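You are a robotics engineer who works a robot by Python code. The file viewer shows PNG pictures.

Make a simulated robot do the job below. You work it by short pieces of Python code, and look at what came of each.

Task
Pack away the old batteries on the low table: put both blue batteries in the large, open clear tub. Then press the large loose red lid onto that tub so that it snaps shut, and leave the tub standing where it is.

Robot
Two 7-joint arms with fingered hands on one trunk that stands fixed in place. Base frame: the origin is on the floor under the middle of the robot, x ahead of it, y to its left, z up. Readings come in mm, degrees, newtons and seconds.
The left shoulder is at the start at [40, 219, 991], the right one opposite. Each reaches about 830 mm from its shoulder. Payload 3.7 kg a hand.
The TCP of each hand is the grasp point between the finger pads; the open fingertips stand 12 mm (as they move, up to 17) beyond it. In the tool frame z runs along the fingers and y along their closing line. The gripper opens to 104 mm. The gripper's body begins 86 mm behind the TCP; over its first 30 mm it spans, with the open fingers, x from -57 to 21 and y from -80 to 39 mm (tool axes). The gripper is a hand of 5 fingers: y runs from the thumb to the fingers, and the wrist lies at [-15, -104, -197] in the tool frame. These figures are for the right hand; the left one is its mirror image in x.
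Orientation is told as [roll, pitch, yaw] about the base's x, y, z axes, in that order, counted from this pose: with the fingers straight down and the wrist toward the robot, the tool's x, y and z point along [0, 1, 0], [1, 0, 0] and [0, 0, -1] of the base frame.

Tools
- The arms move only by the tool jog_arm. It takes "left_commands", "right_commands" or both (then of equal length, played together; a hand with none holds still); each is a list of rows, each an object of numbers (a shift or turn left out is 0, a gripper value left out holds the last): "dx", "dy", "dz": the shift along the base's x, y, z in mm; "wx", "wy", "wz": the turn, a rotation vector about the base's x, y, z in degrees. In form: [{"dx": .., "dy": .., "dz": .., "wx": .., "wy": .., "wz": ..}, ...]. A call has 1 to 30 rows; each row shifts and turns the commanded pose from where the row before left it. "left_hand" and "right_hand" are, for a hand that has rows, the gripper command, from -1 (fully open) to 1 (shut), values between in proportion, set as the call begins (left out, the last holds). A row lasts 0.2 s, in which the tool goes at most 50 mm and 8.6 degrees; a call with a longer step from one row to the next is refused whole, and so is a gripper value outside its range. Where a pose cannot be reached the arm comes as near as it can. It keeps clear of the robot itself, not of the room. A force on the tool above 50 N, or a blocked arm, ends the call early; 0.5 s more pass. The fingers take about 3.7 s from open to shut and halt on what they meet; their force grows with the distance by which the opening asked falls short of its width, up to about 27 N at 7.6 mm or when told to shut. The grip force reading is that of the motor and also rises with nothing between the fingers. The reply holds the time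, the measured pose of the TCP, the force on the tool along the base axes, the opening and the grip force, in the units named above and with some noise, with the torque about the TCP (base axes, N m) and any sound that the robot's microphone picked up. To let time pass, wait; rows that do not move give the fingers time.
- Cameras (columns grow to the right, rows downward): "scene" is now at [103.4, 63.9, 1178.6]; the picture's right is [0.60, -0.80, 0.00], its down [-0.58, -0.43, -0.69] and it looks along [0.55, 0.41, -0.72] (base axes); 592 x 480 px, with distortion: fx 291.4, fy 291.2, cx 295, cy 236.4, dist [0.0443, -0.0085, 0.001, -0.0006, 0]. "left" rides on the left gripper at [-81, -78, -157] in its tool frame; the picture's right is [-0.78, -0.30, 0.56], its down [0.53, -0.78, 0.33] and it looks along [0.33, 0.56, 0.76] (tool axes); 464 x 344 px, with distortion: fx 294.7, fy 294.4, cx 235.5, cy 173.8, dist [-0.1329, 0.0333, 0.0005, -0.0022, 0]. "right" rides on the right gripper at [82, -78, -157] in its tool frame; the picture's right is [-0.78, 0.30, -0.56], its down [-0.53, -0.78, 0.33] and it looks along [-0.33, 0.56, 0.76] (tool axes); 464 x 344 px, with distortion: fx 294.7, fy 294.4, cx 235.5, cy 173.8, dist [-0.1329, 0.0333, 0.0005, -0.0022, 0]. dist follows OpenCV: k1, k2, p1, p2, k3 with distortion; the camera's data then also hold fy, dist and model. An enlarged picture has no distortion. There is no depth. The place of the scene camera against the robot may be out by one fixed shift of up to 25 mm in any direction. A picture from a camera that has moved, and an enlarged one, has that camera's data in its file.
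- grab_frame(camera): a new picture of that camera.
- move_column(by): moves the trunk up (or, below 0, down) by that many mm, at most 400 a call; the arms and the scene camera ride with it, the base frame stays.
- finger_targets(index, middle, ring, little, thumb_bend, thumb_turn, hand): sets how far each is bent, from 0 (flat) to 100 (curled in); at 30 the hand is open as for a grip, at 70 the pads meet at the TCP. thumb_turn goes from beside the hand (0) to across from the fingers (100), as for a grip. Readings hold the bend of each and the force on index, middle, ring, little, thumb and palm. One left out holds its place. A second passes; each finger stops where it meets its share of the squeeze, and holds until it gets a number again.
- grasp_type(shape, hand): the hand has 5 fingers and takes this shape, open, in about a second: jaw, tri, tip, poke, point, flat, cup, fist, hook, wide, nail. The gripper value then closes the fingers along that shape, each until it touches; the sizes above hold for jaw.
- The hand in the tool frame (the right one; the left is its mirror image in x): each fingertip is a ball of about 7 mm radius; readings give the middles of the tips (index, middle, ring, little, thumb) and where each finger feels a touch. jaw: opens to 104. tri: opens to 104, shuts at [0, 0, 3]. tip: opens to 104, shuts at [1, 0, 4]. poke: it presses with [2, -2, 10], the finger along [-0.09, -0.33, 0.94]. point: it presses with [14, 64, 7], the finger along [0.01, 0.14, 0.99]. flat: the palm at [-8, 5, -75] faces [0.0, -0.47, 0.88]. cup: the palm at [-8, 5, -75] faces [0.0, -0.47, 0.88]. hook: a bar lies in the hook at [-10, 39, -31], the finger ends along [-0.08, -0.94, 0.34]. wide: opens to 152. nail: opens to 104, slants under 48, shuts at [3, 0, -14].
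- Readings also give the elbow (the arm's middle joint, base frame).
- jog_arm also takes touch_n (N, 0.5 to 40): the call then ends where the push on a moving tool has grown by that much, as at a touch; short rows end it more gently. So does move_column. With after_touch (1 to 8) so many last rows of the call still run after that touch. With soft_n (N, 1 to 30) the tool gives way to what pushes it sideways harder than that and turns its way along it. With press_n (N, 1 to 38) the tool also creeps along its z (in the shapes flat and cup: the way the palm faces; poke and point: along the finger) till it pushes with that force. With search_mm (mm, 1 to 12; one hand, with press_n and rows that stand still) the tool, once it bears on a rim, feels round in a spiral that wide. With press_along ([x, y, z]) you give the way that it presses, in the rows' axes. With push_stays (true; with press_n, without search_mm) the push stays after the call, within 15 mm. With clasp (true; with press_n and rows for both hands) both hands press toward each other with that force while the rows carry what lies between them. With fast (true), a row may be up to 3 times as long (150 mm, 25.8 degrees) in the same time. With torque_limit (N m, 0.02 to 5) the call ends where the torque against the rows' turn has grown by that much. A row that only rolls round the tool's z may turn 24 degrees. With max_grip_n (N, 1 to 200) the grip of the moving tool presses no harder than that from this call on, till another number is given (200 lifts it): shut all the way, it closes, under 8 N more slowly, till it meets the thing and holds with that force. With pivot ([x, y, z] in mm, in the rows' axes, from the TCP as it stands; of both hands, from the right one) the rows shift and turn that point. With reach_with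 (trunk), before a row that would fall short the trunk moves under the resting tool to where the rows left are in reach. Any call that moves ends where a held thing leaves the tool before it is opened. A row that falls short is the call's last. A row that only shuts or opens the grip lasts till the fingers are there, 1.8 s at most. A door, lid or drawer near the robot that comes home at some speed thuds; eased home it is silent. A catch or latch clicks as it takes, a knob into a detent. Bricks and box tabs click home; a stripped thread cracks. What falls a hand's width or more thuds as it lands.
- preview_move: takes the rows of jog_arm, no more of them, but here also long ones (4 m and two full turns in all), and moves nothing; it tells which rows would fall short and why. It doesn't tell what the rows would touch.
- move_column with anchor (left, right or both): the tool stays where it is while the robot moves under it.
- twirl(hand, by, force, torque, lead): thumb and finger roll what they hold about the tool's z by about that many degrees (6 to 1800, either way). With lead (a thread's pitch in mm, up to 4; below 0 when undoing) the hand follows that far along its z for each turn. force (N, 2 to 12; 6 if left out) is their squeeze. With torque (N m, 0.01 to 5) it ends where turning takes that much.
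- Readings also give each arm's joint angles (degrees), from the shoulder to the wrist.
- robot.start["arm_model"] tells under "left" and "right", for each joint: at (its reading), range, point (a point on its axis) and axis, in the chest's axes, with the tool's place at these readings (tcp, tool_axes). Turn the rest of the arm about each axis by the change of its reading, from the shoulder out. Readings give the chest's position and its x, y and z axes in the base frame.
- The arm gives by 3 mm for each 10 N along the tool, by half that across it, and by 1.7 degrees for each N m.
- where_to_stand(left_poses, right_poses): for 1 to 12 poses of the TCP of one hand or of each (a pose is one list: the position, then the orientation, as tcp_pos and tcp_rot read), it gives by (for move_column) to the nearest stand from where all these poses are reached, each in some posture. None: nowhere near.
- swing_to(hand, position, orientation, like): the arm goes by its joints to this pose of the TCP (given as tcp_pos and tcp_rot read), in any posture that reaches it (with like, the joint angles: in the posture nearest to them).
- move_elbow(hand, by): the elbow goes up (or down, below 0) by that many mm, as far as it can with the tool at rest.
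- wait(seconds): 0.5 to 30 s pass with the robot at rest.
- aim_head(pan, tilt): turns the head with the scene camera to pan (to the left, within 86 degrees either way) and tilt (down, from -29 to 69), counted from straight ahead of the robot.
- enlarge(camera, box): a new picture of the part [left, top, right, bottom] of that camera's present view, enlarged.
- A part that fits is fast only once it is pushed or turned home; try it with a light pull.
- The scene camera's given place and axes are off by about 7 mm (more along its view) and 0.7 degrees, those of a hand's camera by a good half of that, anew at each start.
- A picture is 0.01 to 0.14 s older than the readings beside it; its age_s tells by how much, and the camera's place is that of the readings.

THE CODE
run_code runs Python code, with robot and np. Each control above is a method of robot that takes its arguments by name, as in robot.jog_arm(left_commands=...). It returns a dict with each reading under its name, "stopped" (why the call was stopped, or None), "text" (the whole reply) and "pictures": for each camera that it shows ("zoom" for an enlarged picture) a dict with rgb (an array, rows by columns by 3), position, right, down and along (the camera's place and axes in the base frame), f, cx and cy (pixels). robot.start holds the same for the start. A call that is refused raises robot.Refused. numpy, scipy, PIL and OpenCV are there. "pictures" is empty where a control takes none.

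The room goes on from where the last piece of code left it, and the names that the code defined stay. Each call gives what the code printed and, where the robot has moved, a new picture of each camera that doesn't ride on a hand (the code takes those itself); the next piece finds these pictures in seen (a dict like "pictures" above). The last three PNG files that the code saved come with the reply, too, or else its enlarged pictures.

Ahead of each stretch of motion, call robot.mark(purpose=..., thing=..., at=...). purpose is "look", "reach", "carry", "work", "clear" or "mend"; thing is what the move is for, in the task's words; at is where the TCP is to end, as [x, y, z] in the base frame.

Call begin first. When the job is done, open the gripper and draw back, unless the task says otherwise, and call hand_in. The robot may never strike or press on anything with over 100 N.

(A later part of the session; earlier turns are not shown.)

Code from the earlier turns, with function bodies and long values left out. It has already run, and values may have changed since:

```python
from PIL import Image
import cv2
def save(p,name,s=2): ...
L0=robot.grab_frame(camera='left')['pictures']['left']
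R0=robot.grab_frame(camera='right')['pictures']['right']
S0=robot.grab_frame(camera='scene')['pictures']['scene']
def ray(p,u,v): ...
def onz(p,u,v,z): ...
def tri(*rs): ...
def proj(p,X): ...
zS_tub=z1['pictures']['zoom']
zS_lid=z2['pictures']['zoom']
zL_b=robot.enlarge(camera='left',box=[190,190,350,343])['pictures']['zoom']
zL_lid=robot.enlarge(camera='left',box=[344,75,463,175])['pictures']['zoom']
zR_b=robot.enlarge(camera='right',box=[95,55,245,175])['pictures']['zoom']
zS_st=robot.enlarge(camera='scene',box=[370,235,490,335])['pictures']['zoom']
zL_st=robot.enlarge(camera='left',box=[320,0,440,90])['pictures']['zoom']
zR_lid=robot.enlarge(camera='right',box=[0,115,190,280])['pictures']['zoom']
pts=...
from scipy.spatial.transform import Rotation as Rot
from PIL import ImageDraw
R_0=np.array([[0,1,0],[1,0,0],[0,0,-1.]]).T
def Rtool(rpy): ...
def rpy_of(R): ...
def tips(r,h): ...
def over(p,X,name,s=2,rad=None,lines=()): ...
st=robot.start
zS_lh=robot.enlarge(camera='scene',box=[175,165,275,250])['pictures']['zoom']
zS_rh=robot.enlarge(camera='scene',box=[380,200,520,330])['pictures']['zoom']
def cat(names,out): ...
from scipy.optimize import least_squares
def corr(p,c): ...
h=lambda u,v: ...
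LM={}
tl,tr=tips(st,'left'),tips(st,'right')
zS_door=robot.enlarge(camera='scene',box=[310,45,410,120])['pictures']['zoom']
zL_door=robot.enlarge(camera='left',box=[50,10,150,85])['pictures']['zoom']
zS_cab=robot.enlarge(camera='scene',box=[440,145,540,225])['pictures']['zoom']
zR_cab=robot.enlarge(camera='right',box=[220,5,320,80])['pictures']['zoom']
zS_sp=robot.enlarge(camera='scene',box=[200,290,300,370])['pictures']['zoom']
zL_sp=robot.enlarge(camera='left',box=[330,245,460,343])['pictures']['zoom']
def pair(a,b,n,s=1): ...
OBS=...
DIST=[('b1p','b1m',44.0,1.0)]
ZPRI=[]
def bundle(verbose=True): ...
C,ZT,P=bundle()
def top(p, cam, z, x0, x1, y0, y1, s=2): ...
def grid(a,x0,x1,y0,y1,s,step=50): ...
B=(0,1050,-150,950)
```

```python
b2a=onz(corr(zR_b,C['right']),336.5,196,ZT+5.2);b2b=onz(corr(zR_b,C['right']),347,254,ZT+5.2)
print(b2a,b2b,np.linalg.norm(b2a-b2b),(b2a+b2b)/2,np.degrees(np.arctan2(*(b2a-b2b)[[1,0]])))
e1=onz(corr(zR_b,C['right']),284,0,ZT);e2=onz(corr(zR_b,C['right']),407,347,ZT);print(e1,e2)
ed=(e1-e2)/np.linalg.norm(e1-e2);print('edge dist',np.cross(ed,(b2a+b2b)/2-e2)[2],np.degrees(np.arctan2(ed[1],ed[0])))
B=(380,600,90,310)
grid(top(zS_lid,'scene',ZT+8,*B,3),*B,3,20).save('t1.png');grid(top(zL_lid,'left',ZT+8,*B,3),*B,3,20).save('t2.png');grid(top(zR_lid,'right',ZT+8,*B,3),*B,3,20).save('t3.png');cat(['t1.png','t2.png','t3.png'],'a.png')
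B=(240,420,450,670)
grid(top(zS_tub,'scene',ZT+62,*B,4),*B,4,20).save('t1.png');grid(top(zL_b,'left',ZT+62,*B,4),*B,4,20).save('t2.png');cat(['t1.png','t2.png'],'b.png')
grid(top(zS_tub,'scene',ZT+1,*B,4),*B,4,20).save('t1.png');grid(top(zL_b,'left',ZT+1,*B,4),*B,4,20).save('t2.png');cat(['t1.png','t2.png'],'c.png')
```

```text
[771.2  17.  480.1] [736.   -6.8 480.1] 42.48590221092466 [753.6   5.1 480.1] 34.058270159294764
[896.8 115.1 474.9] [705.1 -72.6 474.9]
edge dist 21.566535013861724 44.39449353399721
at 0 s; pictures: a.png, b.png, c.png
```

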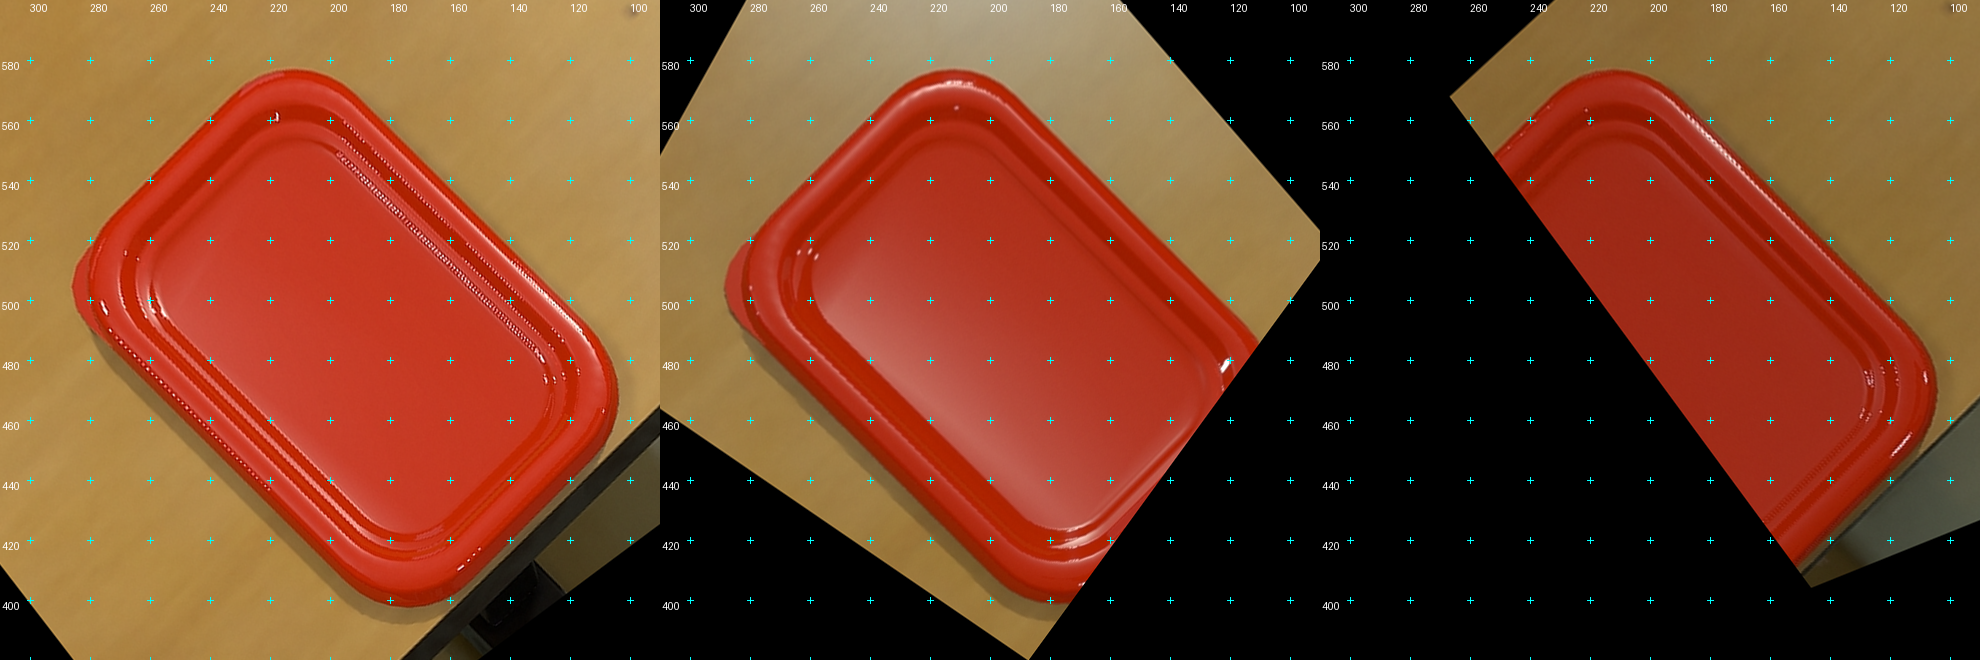

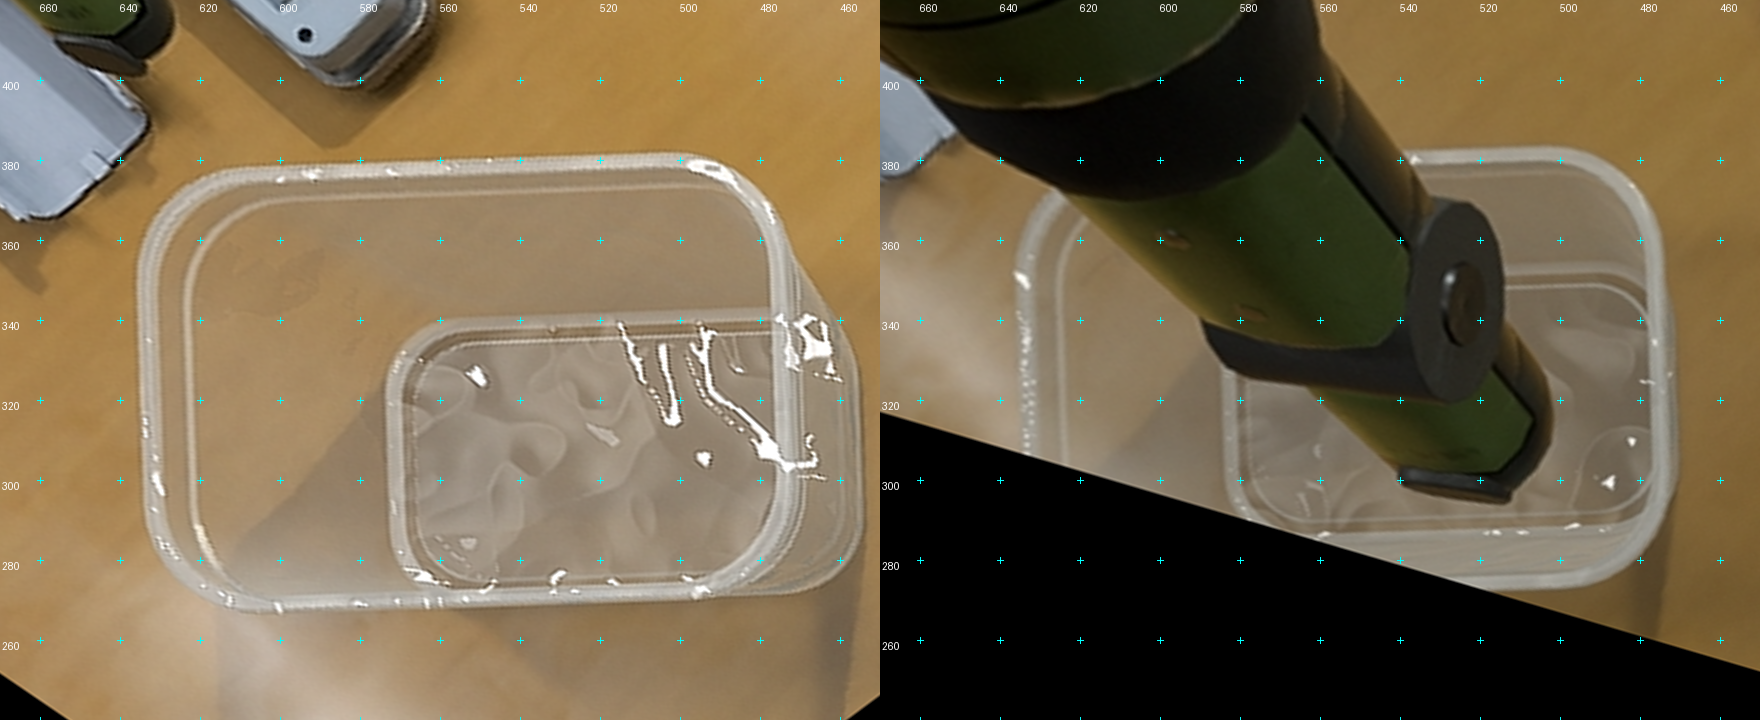

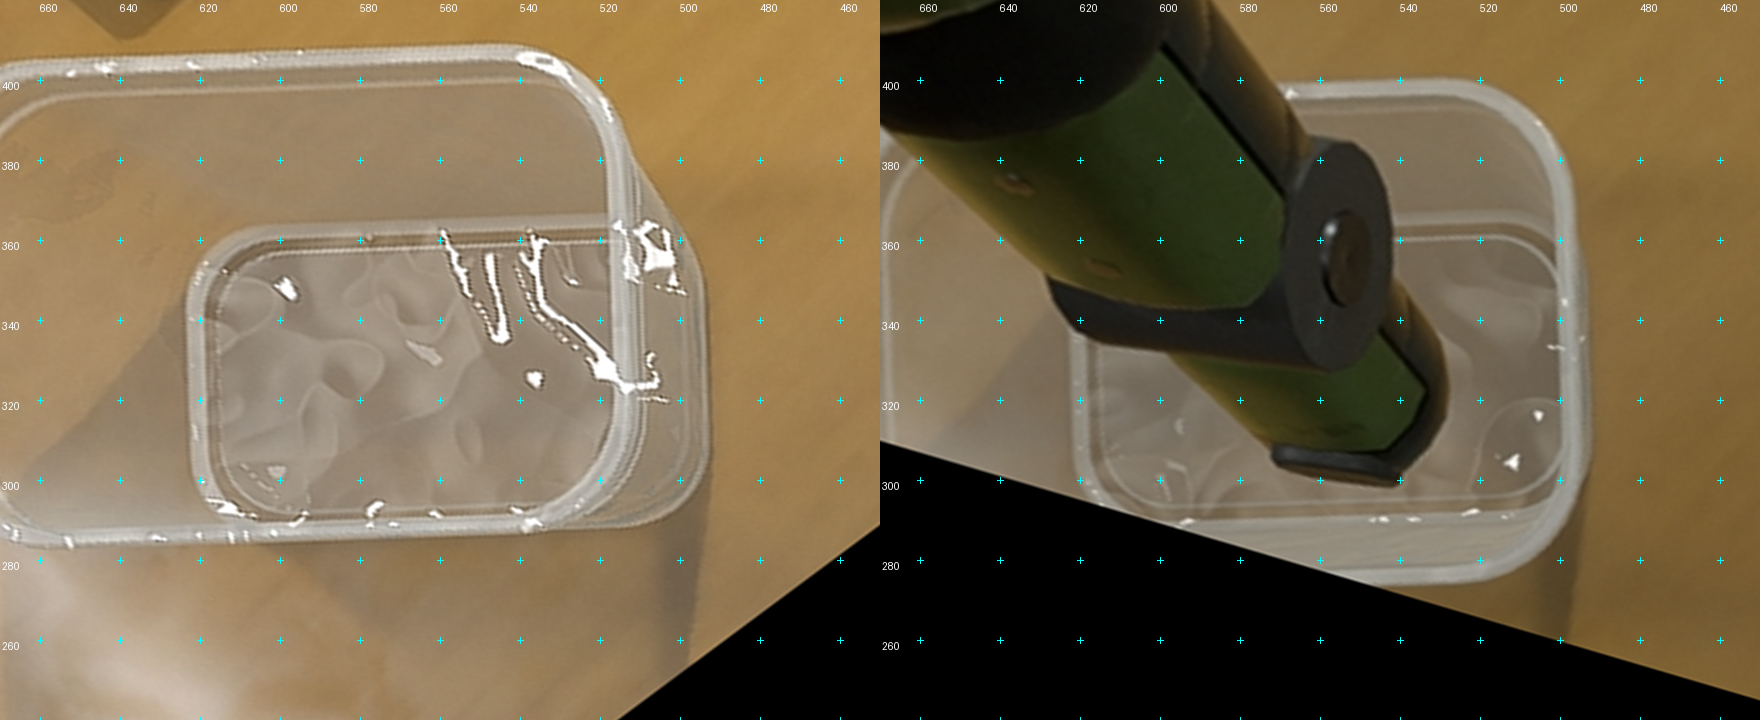

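```python
AM=st['arm_model']
def fk(hand,q):
    m=AM[hand];R=np.eye(3);t=np.zeros(3);pts=[]
    for i in range(7):
        p=np.array(m['point'][i]);a=np.array(m['axis'][i]);a=a/np.linalg.norm(a)
        pts.append(R@p+t)
        Ri=Rot.from_rotvec(a*np.radians(q[i]-m['at'][i])).as_matrix()
        t=R@(p-Ri@p)+t;R=R@Ri
    return R@np.array(m['tcp'])+t,R@np.array(m['tool_axes']).T,np.array(pts)
q=np.array(AM['left']['at'])
for e in (2,10,20,30,40,50):
    q[3]=e;_,_,pp=fk('left',q);print(e,np.linalg.norm(pp[5]-pp[1]))
def Rgen(yaw,roll=0,pitch=0):
    # roll: about horizontal pinch axis (+ puts wrist toward tool -x); pitch: + puts wrist back toward thumb side
    return Rot.from_euler('z',yaw,degrees=True).as_matrix()@Rot.from_euler('y',-pitch,degrees=True).as_matrix()@Rot.from_euler('x',roll,degrees=True).as_matrix()@R_0
B2=(b2a+b2b)/2
sh=np.array([39.5,218,991.6-228])
for yaw in (-56,-50,-45):
  for pitch in (0,5,10,15):
    print(yaw,pitch,[round(float(np.linalg.norm(B2+[0,0,2]+Rgen(yaw,ro,pitch)@(np.array([15,-104,-197])-[-1,0,3])-sh))) for ro in (0,10,20,25,30,35,40,45,50)])
for yaw,ro,pi in [(-56,0,0),(-56,30,5),(-56,35,5),(-52,30,10),(-56,40,0),(-52,40,5)]:
    R=Rgen(yaw,ro,pi);p=B2+[0,0,2]-R@[-1,0,3]
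    print(yaw,ro,pi,rpy_of(R),robot.where_to_stand(left_poses=[list(map(float,[*p,*rpy_of(R)]))])['text'])
```

```text
2 610.5580508698092
10 611.1244736938255
20 607.6533164019991
30 599.5650518431507
40 586.9215459334833
50 569.8195419957974
-56 0 [684, 660, 638, 627, 618, 610, 603, 597, 593]
-56 5 [674, 649, 627, 617, 608, 601, 594, 589, 586]
-56 10 [665, 640, 618, 608, 600, 593, 587, 583, 580]
-56 15 [657, 632, 610, 600, 592, 586, 581, 577, 576]
-50 0 [676, 654, 635, 627, 619, 613, 607, 603, 600]
-50 5 [664, 642, 623, 615, 608, 602, 597, 594, 592]
-50 10 [654, 632, 613, 605, 598, 593, 589, 586, 585]
-50 15 [645, 622, 604, 596, 590, 585, 582, 580, 580]
-45 0 [669, 651, 634, 628, 621, 616, 612, 609, 607]
-45 5 [657, 638, 622, 615, 609, 605, 602, 600, 599]
-45 10 [645, 626, 610, 604, 599, 595, 593, 591, 592]
-45 15 [635, 616, 600, 594, 590, 587, 585, 585, 586]
-56 0 0 [  0.   0. -56.] by: None
-56 30 5 [ 30.  -5. -56.] by: None
-56 35 5 [ 35.  -5. -56.] by: None
-52 30 10 [ 30. -10. -52.] by: None
-56 40 0 [ 40.   0. -56.] by: None
-52 40 5 [ 40.  -5. -52.] by: None
at 0 s; pictures: scene
```

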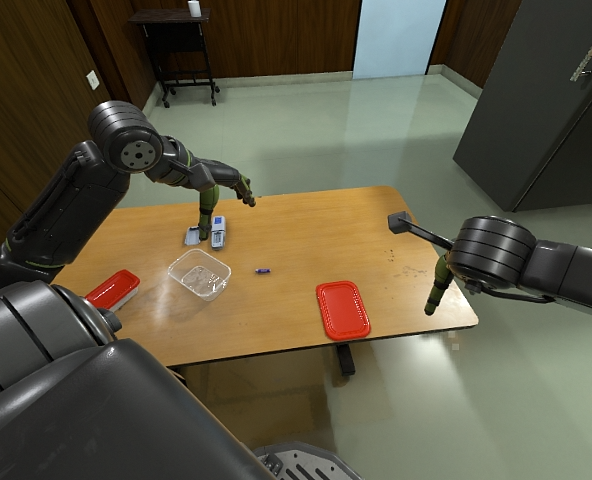

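```python
import time
t0=time.time()
def wts(hand,p,R):
    return robot.where_to_stand(**{hand+'_poses':[list(map(float,[*p,*rpy_of(R)]))]})['text']
for yaw,ro,pi in [(-56,35,15),(-56,45,10),(-56,45,20),(-56,35,25),(-56,30,35),(-40,20,30),(-30,10,30),(-17,0,20),(-17,0,30),(-17,0,45),(-65,45,0),(-75,40,0)]:
    R=Rgen(yaw,ro,pi);p=B2+[0,0,2]-R@[-1,0,3]
    print('L',yaw,ro,pi,round(np.linalg.norm(p+R@[15,-104,-197]-sh)),wts('left',p,R))
shr=np.array([39.5,-220.4,991-228])
for yaw,ro,pi in [(34,0,0),(34,0,15),(34,0,25),(34,0,35),(34,-10,25),(17,0,25),(17,0,35),(-56,30,0),(-56,40,0),(-56,50,0),(-45,35,0),(-45,45,0),(124,-45,0)]:
    R=Rgen(yaw,ro,pi);p=B2+[0,0,2]-R@[1,0,3]
    print('R',yaw,ro,pi,round(np.linalg.norm(p+R@[-15,-104,-197]-shr)),wts('right',p,R))
print(time.time()-t0)
```

```text
L -56 35 15 586 by: None
L -56 45 10 583 by: None
L -56 45 20 574 by: None
L -56 35 25 577 by: None
L -56 30 35 580 by: None
L -40 20 30 578 by: None
L -30 10 30 579 by: None
L -17 0 20 594 by: None
L -17 0 30 578 by: None
L -17 0 45 572 by: None
L -65 45 0 593 by: None
L -75 40 0 604 by: None
R 34 0 0 660 by: None
R 34 0 15 621 by: None
R 34 0 25 603 by: None
R 34 0 35 593 by: None
R 34 -10 25 591 by: None
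R 17 0 25 588 by: None
R 17 0 35 577 by: None
R -56 30 0 625 by: None
R -56 40 0 603 by: None
R -56 50 0 589 by: None
R -45 35 0 602 by: None
R -45 45 0 586 by: None
R 124 -45 0 680 by: None
3.1305911540985107
at 0 s; pictures: scene
```

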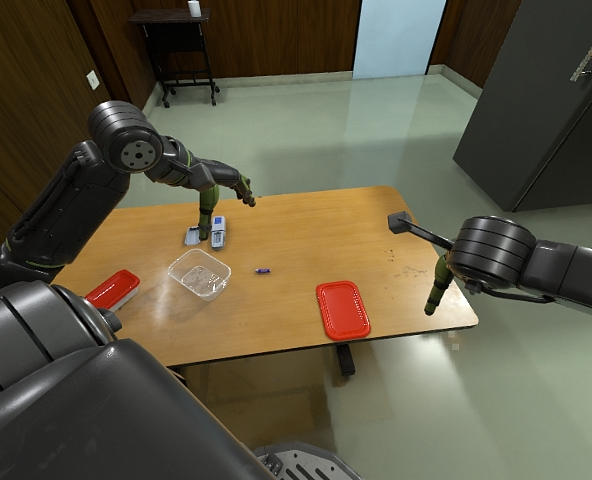

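```python
B1=(P['b1p']+P['b1m'])/2
print('b1',wts('left',B1,Rgen(38)),'lid',wts('left',[488,193,485],Rgen(-46)),'tub',wts('left',[327,556,490],Rgen(2)))
for d in (0,10,20,30,40,60,80,100):
    R=Rgen(-17,0,40);p=B2+[0,0,2]-d*np.array([.956,-.292,0])
    R2=Rgen(17,0,40);p2=B2+[0,0,2]-d*np.array([.956,.292,0])
    print(d,round(np.linalg.norm(p+R@[15,-104,-197]-sh)),wts('left',p,R),round(np.linalg.norm(p2+R2@[-15,-104,-197]-shr)),wts('right',p2,R2))
def row(dp,dR):
    w=Rot.from_matrix(dR).as_rotvec(degrees=True)
    return dict(zip(('dx','dy','dz','wx','wy','wz'),map(float,[*dp,*w])))
pL=np.array(st['left_tcp_pos']);RL=Rtool(st['left_tcp_rot'])
for yaw,ro,pi in [(-56,35,15),(-56,40,0)]:
    R=Rgen(yaw,ro,pi);p=B2+[0,0,230]
    print(robot.preview_move(left_commands=[row(p-pL,R@RL.T)],right_commands=[row([-120,-350,100],np.eye(3))])['text'])
```

```text
b1 by: 0.0 lid by: -100.0 tub by: -100.0
0 574 by: None 577 by: None
10 565 by: -200.0 568 by: -200.0
20 556 by: -200.0 558 by: -200.0
30 546 by: -200.0 549 by: -200.0
40 537 by: -200.0 540 by: -200.0
60 518 by: -200.0 521 by: -200.0
80 500 by: -200.0 503 by: -200.0
100 482 by: -200.0 484 by: -200.0
every row is in reach
left fingertips at the last pose, as now bent (base frame): [[783.0, -45.0, 720.0], [794.0, -36.0, 729.0], [803.0, -28.0, 742.0], [799.0, -19.0, 765.0], [723.0, 52.0, 694.0]]
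right fingertips at the last pose, as now bent (base frame): [[427.0, -322.0, 835.0], [428.0, -339.0, 834.0], [428.0, -356.0, 838.0], [426.0, -371.0, 857.0], [310.0, -328.0, 836.0]]
every row is in reach
left fingertips at the last pose, as now bent (base frame): [[784.0, -45.0, 705.0], [796.0, -39.0, 715.0], [805.0, -34.0, 729.0], [803.0, -31.0, 753.0], [722.0, 54.0, 709.0]]
right fingertips at the last pose, as now bent (base frame): [[427.0, -322.0, 835.0], [428.0, -339.0, 834.0], [428.0, -356.0, 838.0], [426.0, -371.0, 857.0], [310.0, -328.0, 836.0]]
at 0 s; pictures: scene
```

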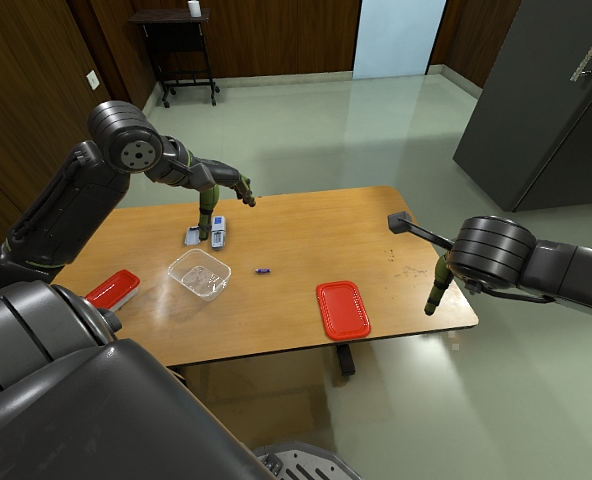

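```python
from scipy.interpolate import PchipInterpolator
from scipy.spatial.transform import Slerp
cur=st
def pose(hand='left'): return np.array(cur[hand+'_tcp_pos'],float),Rtool(cur[hand+'_tcp_rot'])
def path(wps,hand='left',v=35,w=7,n=None,start=None,ease=True):
    W=[start or pose(hand)]+[(np.array(p,float),R) for p,R in wps]
    s=[0]
    for a,b in zip(W,W[1:]):
        s.append(s[-1]+max(np.linalg.norm(b[0]-a[0])/v,np.degrees(Rot.from_matrix(b[1]@a[1].T).magnitude())/w,1e-3))
    s=np.array(s);f=PchipInterpolator(s,np.array([a[0] for a in W]));sl=Slerp(s,Rot.from_matrix([a[1] for a in W]))
    if n is None: n=int(np.ceil(s[-1]))+(2 if ease else 0)
    k=np.ones(n)
    if ease and n>=5: k[[0,-1]]=1/3;k[[1,-2]]=2/3
    u=np.concatenate([[0],np.cumsum(k)]);u=np.clip(u/u[-1]*s[-1],0,s[-1])
    ps=f(u);Rs=sl(u).as_matrix()
    return [row(ps[i+1]-ps[i],Rs[i+1]@Rs[i].T) for i in range(n)]
def show(r,hand='left'):
    print('t',r['t'],'stopped',r['stopped'])
    print({k[len(hand)+1:]:v for k,v in r.items() if k.startswith(hand)})
    print({k:v for k,v in r.items() if not k.startswith(('left','right')) and k not in('text','pictures','t','stopped','chest axes')})
def do(fn,**kw):
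    global cur
    r=fn(**kw);cur=r;show(r);return r
gv=lambda g,full=104:float(1-2*g/full)
a1=P['b1m']-P['b1p'];yaw1=np.degrees(np.arctan2(a1[1],a1[0]))+90;print(B1,yaw1)
R1=Rgen(yaw1)
p1=B1-R1@[-3,0,0];p1[2]=785
lr=path([(p1,R1)],n=13);rr=path([([390,-290,830],Rgen(0))],'right',n=13)
print(robot.preview_move(left_commands=lr,right_commands=rr)['text'])
robot.mark(purpose='reach',thing='near blue battery',at=[float(p1[0]),float(p1[1]),469.])
do(robot.grasp_type,shape='nail',hand='left')
do(robot.jog_arm,left_commands=lr,right_commands=rr,left_hand=gv(24))
show(cur,'right')
```

```text
[456.1 445.7 480.1] 37.93752333226617
every row is in reach
left fingertips at the last pose, as now bent (base frame): [[504.0, 479.0, 783.0], [494.0, 493.0, 782.0], [484.0, 507.0, 786.0], [473.0, 517.0, 805.0], [408.0, 411.0, 784.0]]
right fingertips at the last pose, as now bent (base frame): [[449.0, -285.0, 828.0], [450.0, -302.0, 827.0], [450.0, -319.0, 831.0], [448.0, -334.0, 850.0], [332.0, -291.0, 829.0]]
t 0.9 stopped None
{'tcp_pos': [343.2, 395.8, 807.1], 'tcp_rot': [0.0, 0.1, 0.0], 'contact_force': [0.3, 0.4, -0.8], 'torque': [0.04, 0.01, -0.02], 'finger_gap': 98.5, 'gripper_force': 0.2, 'shape': 'nail', 'bend': [31.0, 90.0, 93.0, 92.0, 30.0, 97.0], 'finger forces': [0.0, 0.0, 0.0, 0.0, 0.1, 0.1], 'fingertips': [[-0.4, 57.6, 1.3], [9.5, -3.1, -42.7], [25.3, -7.3, -50.6], [37.8, -8.5, -55.2], [0.3, -59.1, 2.0]], 'joint angles': [-12.4, 56.6, 38.6, 134.1, 64.2, -93.9, 19.6], 'elbow': [21.6, 492.3, 828.4]}
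{'trunk travel left (down, up)': [-228.0, 243.0], 'chest position': [0.1, 0.6, 990.6], 'head pan, tilt': [36.7, 46.3]}
t 4.6 stopped None
{'tcp_pos': [453.0, 447.8, 786.5], 'tcp_rot': [-0.2, 0.2, 37.8], 'contact_force': [0.0, 0.6, -0.5], 'torque': [-0.04, 0.0, 0.03], 'finger_gap': 24.2, 'gripper_force': 0.1, 'shape': 'nail', 'bend': [71.0, 93.0, 95.0, 96.0, 50.0, 100.0], 'finger forces': [0.1, 0.1, 0.0, 0.1, 0.0, 0.0], 'fingertips': [[-1.7, 19.1, -14.3], [8.8, -3.7, -46.4], [24.7, -7.2, -54.2], [36.5, -7.7, -62.0], [-1.4, -20.0, -15.0]], 'joint angles': [23.5, 62.9, -7.6, 113.5, 39.7, -96.4, 55.5], 'elbow': [117.7, 501.1, 865.5], "joints allow a turn about the tool's z of": [210.0, -120.0]}
{'trunk travel left (down, up)': [-228.0, 243.0], 'chest position': [-0.4, 1.2, 990.8], 'head pan, tilt': [36.7, 46.3]}
t 4.6 stopped None
{'tcp_pos': [391.2, -291.1, 829.7], 'tcp_rot': [-0.1, 0.0, 0.0], 'contact_force': [-0.1, -0.2, 0.3], 'torque': [-0.01, 0.01, 0.0], 'finger_gap': 103.6, 'gripper_force': 0.1, 'shape': 'jaw', 'bend': [30.0, 30.0, 30.0, 30.0, 30.0, 97.0], 'finger forces': [0.1, 0.0, 0.0, 0.1, 0.0, 0.1], 'fingertips': [[5.8, 58.2, 3.7], [-11.0, 59.3, 4.5], [-28.1, 58.6, -0.7], [-43.5, 57.1, -19.2], [-0.2, -58.8, 2.2]], 'joint angles': [104.4, 82.4, -96.1, 136.4, -113.5, 73.1, -122.3], 'elbow': [98.5, -530.1, 1005.5], "joints allow a turn about the tool's z of": [310.0, -30.0]}
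{'trunk travel left (down, up)': [-228.0, 243.0], 'chest position': [-0.4, 1.2, 990.8], 'head pan, tilt': [36.7, 46.3]}
at 5 s; pictures: scene
```

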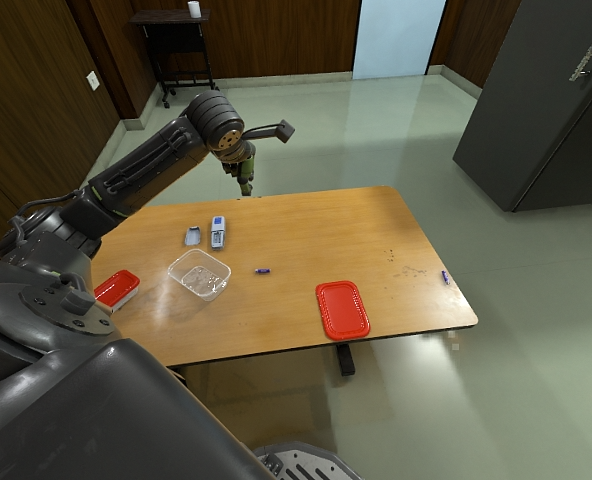

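```python
def zoom_at(cam,X,half,base=None):
    p=base or robot.grab_frame(camera=cam)['pictures'][cam]
    H,W=p['rgb'].shape[:2];u,v=proj(corr(p,C[cam]),X)[0];hh=half*H/W
    u=np.clip(u,half,W-1-half);v=np.clip(v,hh,H-1-hh)
    return robot.enlarge(camera=cam,box=[int(u-half),int(v-hh),int(u+half),int(v+hh)])['pictures']['zoom']
cur1=cur
L1=robot.grab_frame(camera='left')['pictures']['left']
S1=robot.grab_frame(camera='scene')['pictures']['scene']
zS1_b2=zoom_at('scene',B2+[-30,50,0],50,S1)
zL1_b1=zoom_at('left',B1,45,L1)
zS1_tub=zoom_at('scene',[335,545,510],50,S1)
zS1_h=zoom_at('scene',tips(cur,'left')[4],50,S1)
over(corr(L1,C['left']),np.vstack([tips(cur,'left')[[0,4]],P['b1p'],P['b1m']]),'t1.png',rad=7);over(corr(zL1_b1,C['left']),[P['b1p'],P['b1m']],'t2.png');cat(['t1.png','t2.png'],'a.png')
over(corr(zS1_b2,C['scene']),[b2a,b2b],'b.png')
over(corr(zS1_h,C['scene']),tips(cur,'left'),'c.png',rad=7)
```

```text
at 5 s; pictures: a.png, b.png, c.png
```

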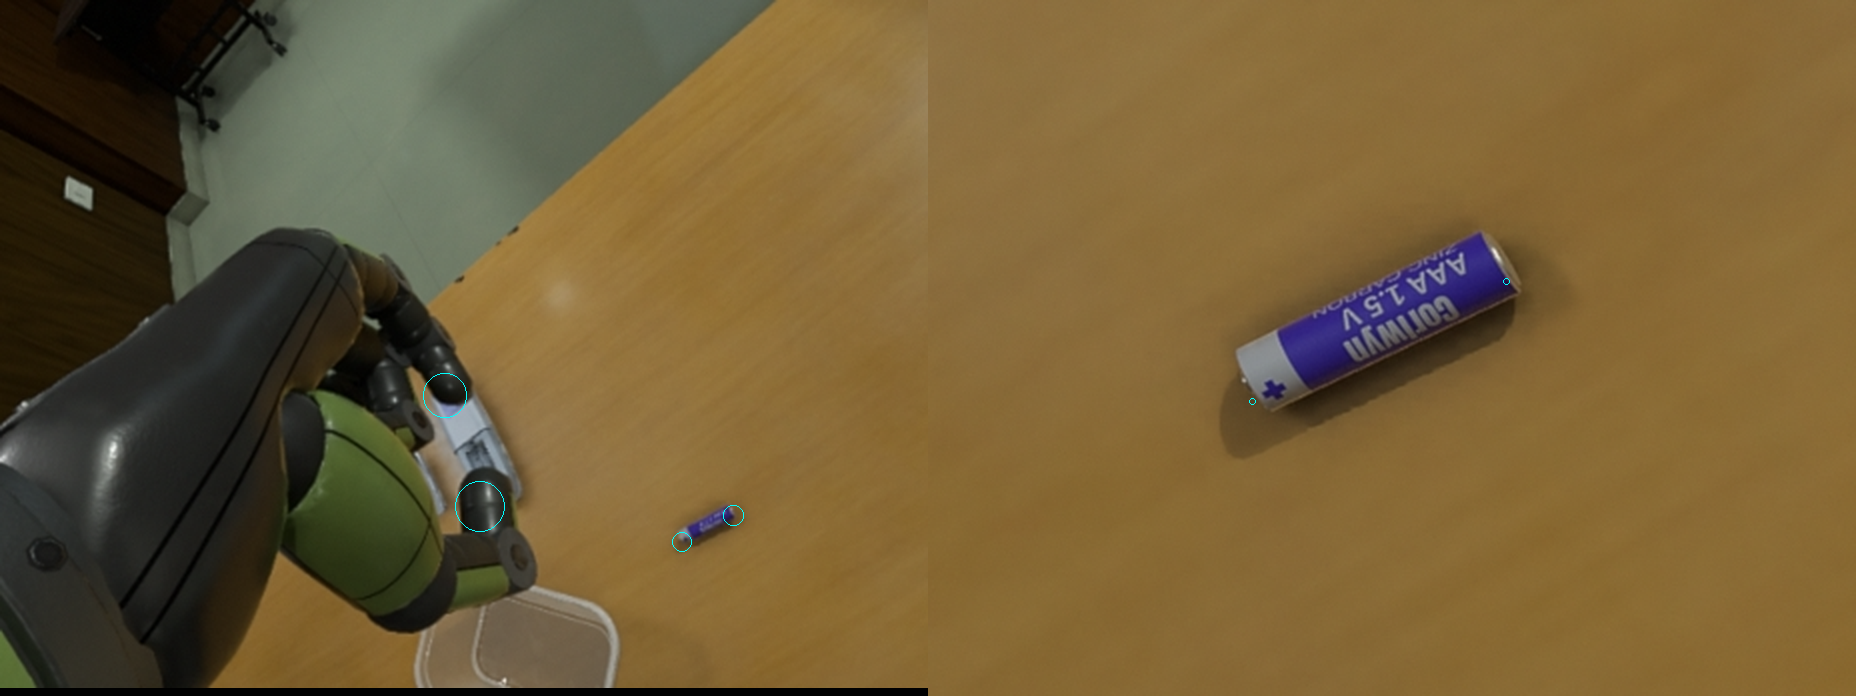

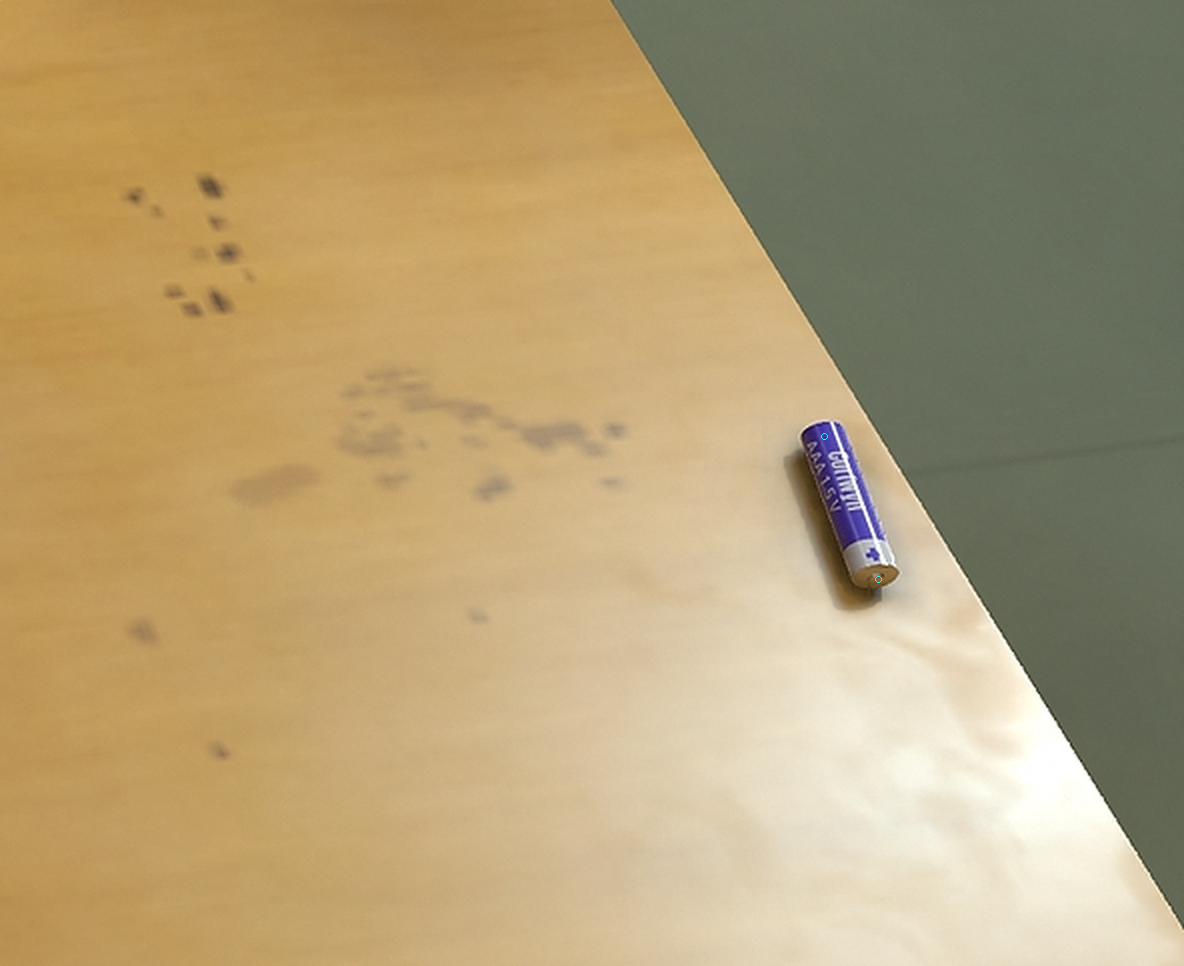

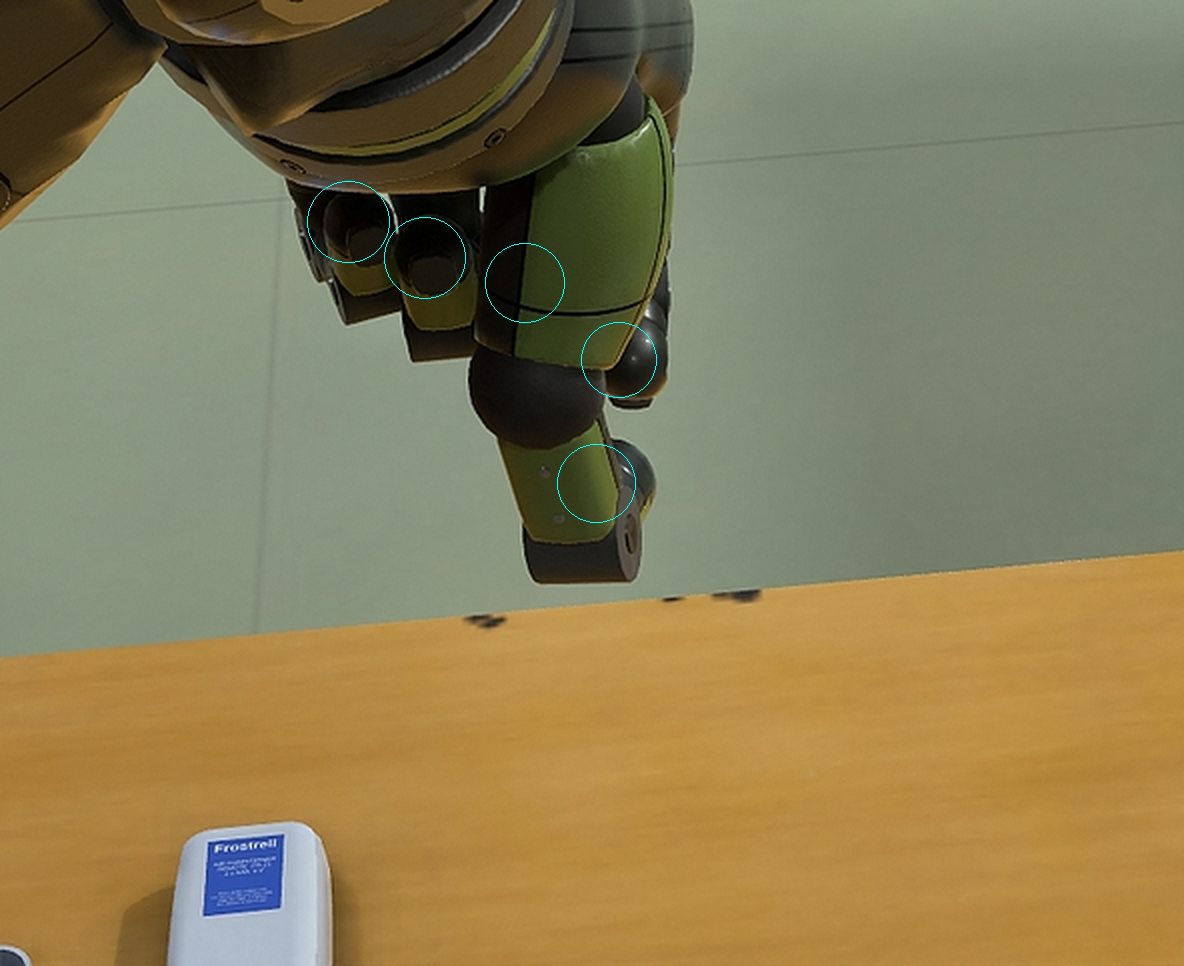

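```python
LM['b2a']=('table',b2a,5.2);LM['b2b']=('table',b2b,5.2)
OBS+=[('b2a','right',zR_b,(336.5,196),1.5),('b2b','right',zR_b,(347,254),1.5),('b2a','scene',zS1_b2,h(821,431),1.5),('b2b','scene',zS1_b2,h(876,576),1.5)]
OBS+=[('b1p','left',zL1_b1,h(1253-928,381),3),('b1m','left',zL1_b1,h(1503-928,262),3)]
OBS=[o for o in OBS if not(o[0]=='b1p' and o[2] is zL_b)]+[('b1p','left',zL_b,(279,85.5),1.5)]
DIST=[('b1p','b1m',43.3,0.7),('b2a','b2b',43.3,0.7)]
do(robot.move_column,by=-228)
cur2=cur
L2=robot.grab_frame(camera='left')['pictures']['left']
S2=robot.grab_frame(camera='scene')['pictures']['scene']
zL2_b1=zoom_at('left',B1,60,L2)
zS2_b1=zoom_at('scene',B1+[0,0,40],55,S2)
zS2_b2=zoom_at('scene',B2+[-60,60,0],60,S2)
over(corr(L2,C['left']),np.vstack([tips(cur,'left')[[0,4]],P['b1p'],P['b1m']]),'t1.png',rad=7);over(corr(zL2_b1,C['left']),[P['b1p'],P['b1m']],'t2.png');cat(['t1.png','t2.png'],'a.png')
over(corr(zS2_b2,C['scene']),[b2a,b2b]+[P[k] for k in 'abcdefghi'],'b.png')
over(corr(zS2_b1,C['scene']),np.vstack([tips(cur,'left')[[0,4]],P['b1p'],P['b1m']]),'c.png')
```

```text
t 7.9 stopped None
{'tcp_pos': [454.4, 448.4, 559.4], 'tcp_rot': [-0.2, 0.2, 37.8], 'contact_force': [-0.3, -0.1, 0.4], 'torque': [0.0, 0.0, -0.01], 'finger_gap': 24.2, 'gripper_force': 0.0, 'shape': 'nail', 'bend': [71.0, 93.0, 95.0, 96.0, 50.0, 100.0], 'finger forces': [0.0, 0.1, 0.0, 0.1, 0.0, 0.0], 'fingertips': [[-1.7, 19.1, -14.3], [8.8, -3.7, -46.4], [24.7, -7.2, -54.2], [36.5, -7.7, -62.0], [-1.4, -20.0, -15.0]], 'joint angles': [23.7, 63.2, -7.8, 113.4, 40.0, -96.3, 55.6], 'elbow': [117.0, 501.8, 638.6]}
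{'trunk travel left (down, up)': [0.0, 471.0], 'chest position': [-0.1, -0.0, 762.4], 'head pan, tilt': [36.7, 46.3]}
at 8 s; pictures: scene, a.png, b.png, c.png
```

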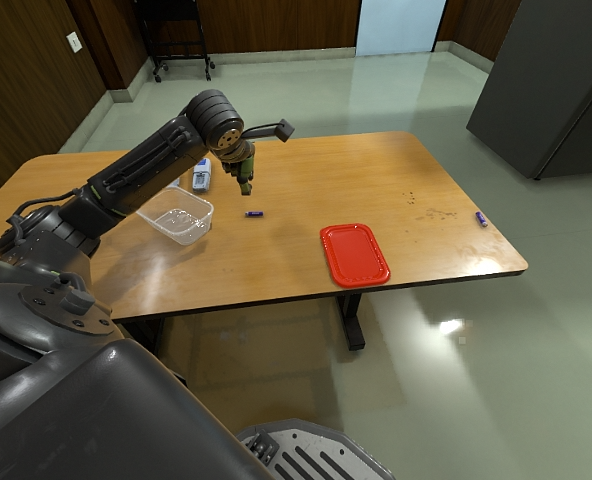

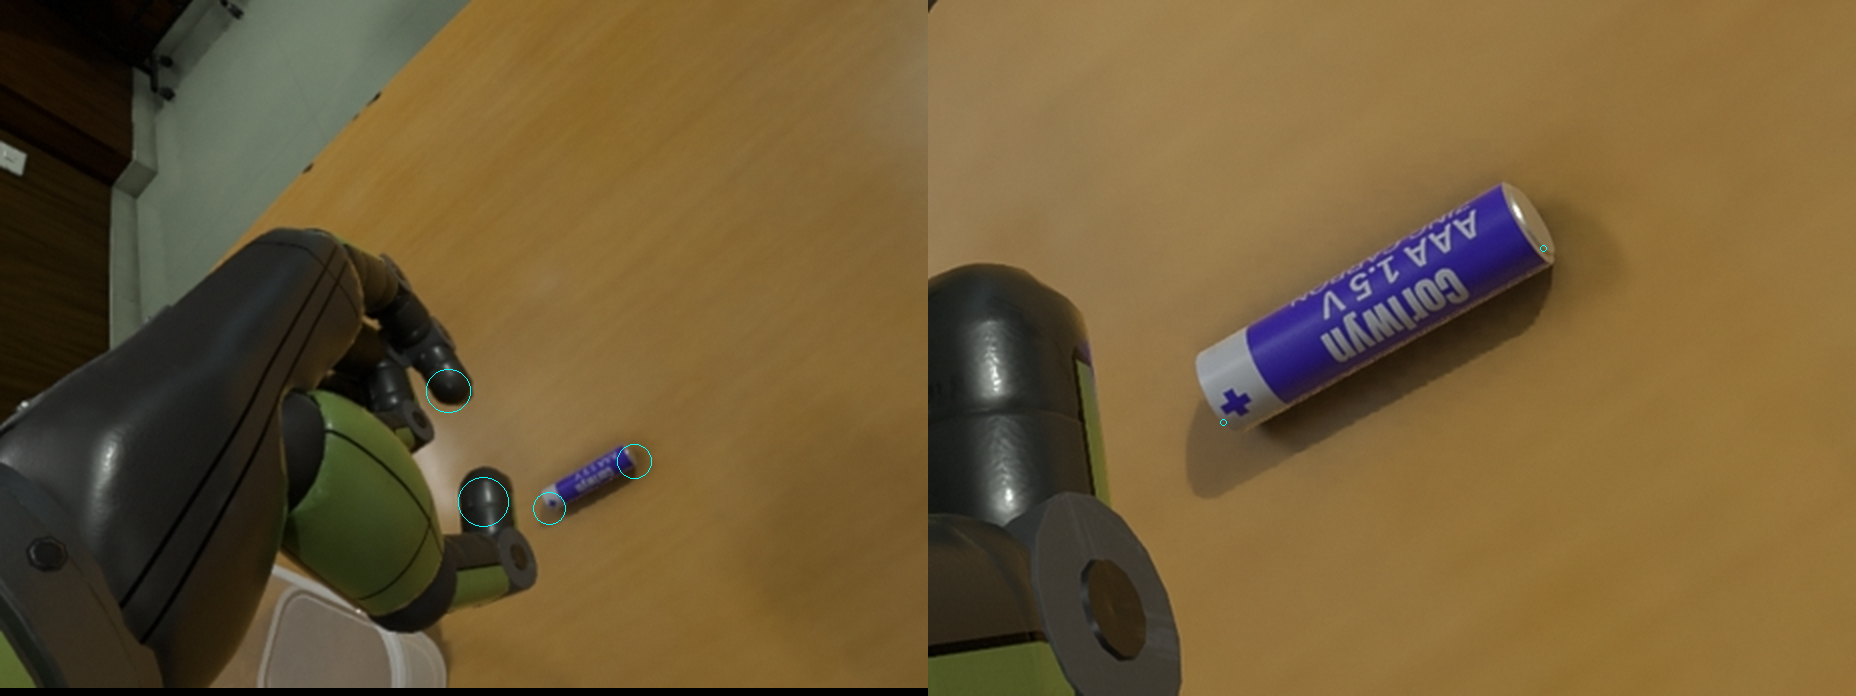

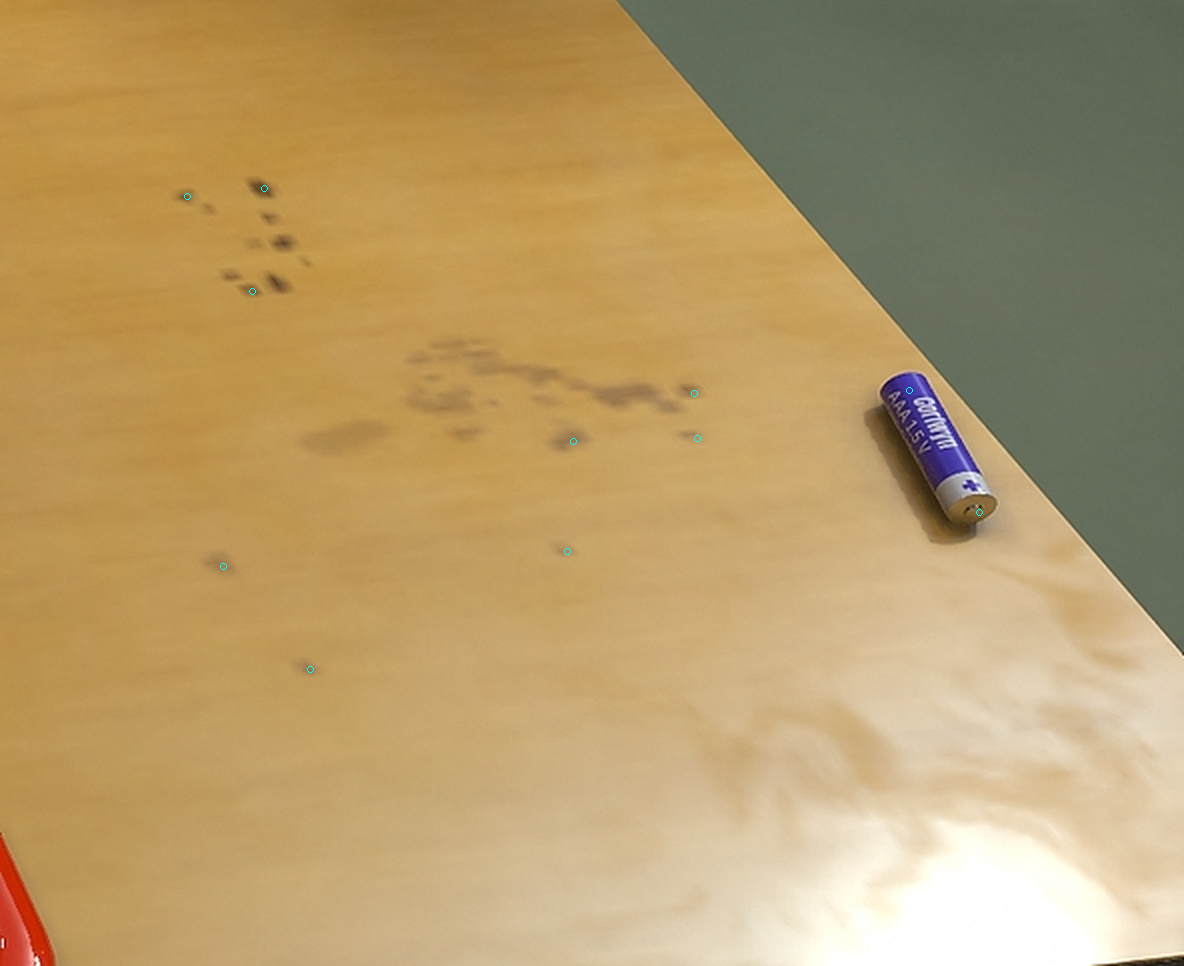

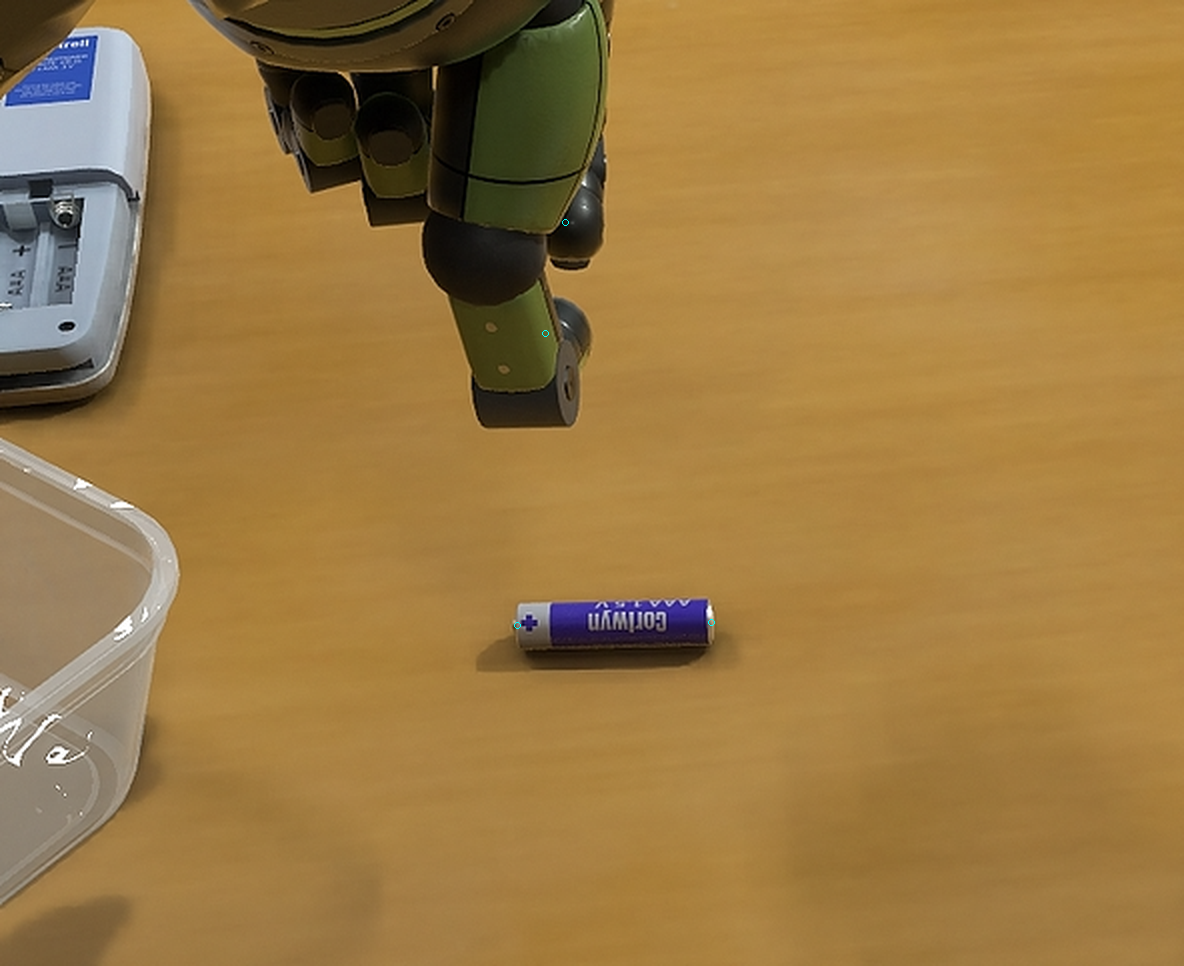

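```python
OBS+=[('b1p','left',zL2_b1,h(1221-928,393),3),('b1m','left',zL2_b1,h(1528-928,223),3),('b1p','scene',zS2_b1,h(520,626),1.5),('b1m','scene',zS2_b1,h(711,622),1.5)]
for k,uv in dict(a=(219,562),b=(305,667),c=(563,549),d=(569,439),e=(692,436),f=(688,390),g=(261,187),h=(184,195),i=(249,290),b2a=(903,387),b2b=(973,509)).items(): OBS.append((k,'scene',zS2_b2,h(*uv),1.5))
t2=tips(cur2,'left')
LM['n0']=('fix',t2[0],2);LM['n4']=('fix',t2[4],2)
OBS+=[('n0','left',L2,h(450,384),1),('n4','left',L2,h(484,491),1),('n0','scene',zS2_b1,h(570,228),2),('n4','scene',zS2_b1,h(558,332),2)]
C,ZT,P=bundle()
B1=(P['b1p']+P['b1m'])/2;a1=P['b1m']-P['b1p'];yaw1=np.degrees(np.arctan2(a1[1],a1[0]))+90;print(B1,yaw1,np.linalg.norm(a1))
B2=(P['b2a']+P['b2b'])/2;a2=P['b2a']-P['b2b'];print(B2,np.degrees(np.arctan2(a2[1],a2[0])),np.linalg.norm(a2))
p,R=pose();print((P['n0']-p)@R,(P['n4']-p)@R,(B1-p)@R)
zS2_tub=zoom_at('scene',[330,545,510],60,S2);zS2_lid=zoom_at('scene',[488,193,480],55,S2)
save(zS2_lid,'a.png');save(zS2_tub,'b.png')
```

```text
{'scene': array([  6.68,  14.2 , -11.34,   0.44,  -0.41,   0.35]), 'left': array([-3.34,  4.13, -1.79,  0.3 , -0.24,  0.05]), 'right': array([ 0.07,  1.35,  1.71,  0.12, -0.15,  0.2 ])} 
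z 473.78889386892456 [1.63 1.38 1.4  0.11 0.13 0.12 0.79 0.93 1.42 0.11 0.11 0.13 1.17 1.06
 1.81 0.17 0.2  0.2  1.1 ]
[]
[457.9 448.3 479. ] 37.913053150553594 42.935693244710116
[755.9   6.1 479. ] 33.926078431280736 43.240863668551036
[ -2.   20.2 -13.6] [ -2.5 -18.6 -15.3] [-2.   3.  80.4]
at 8 s; pictures: a.png, b.png
```

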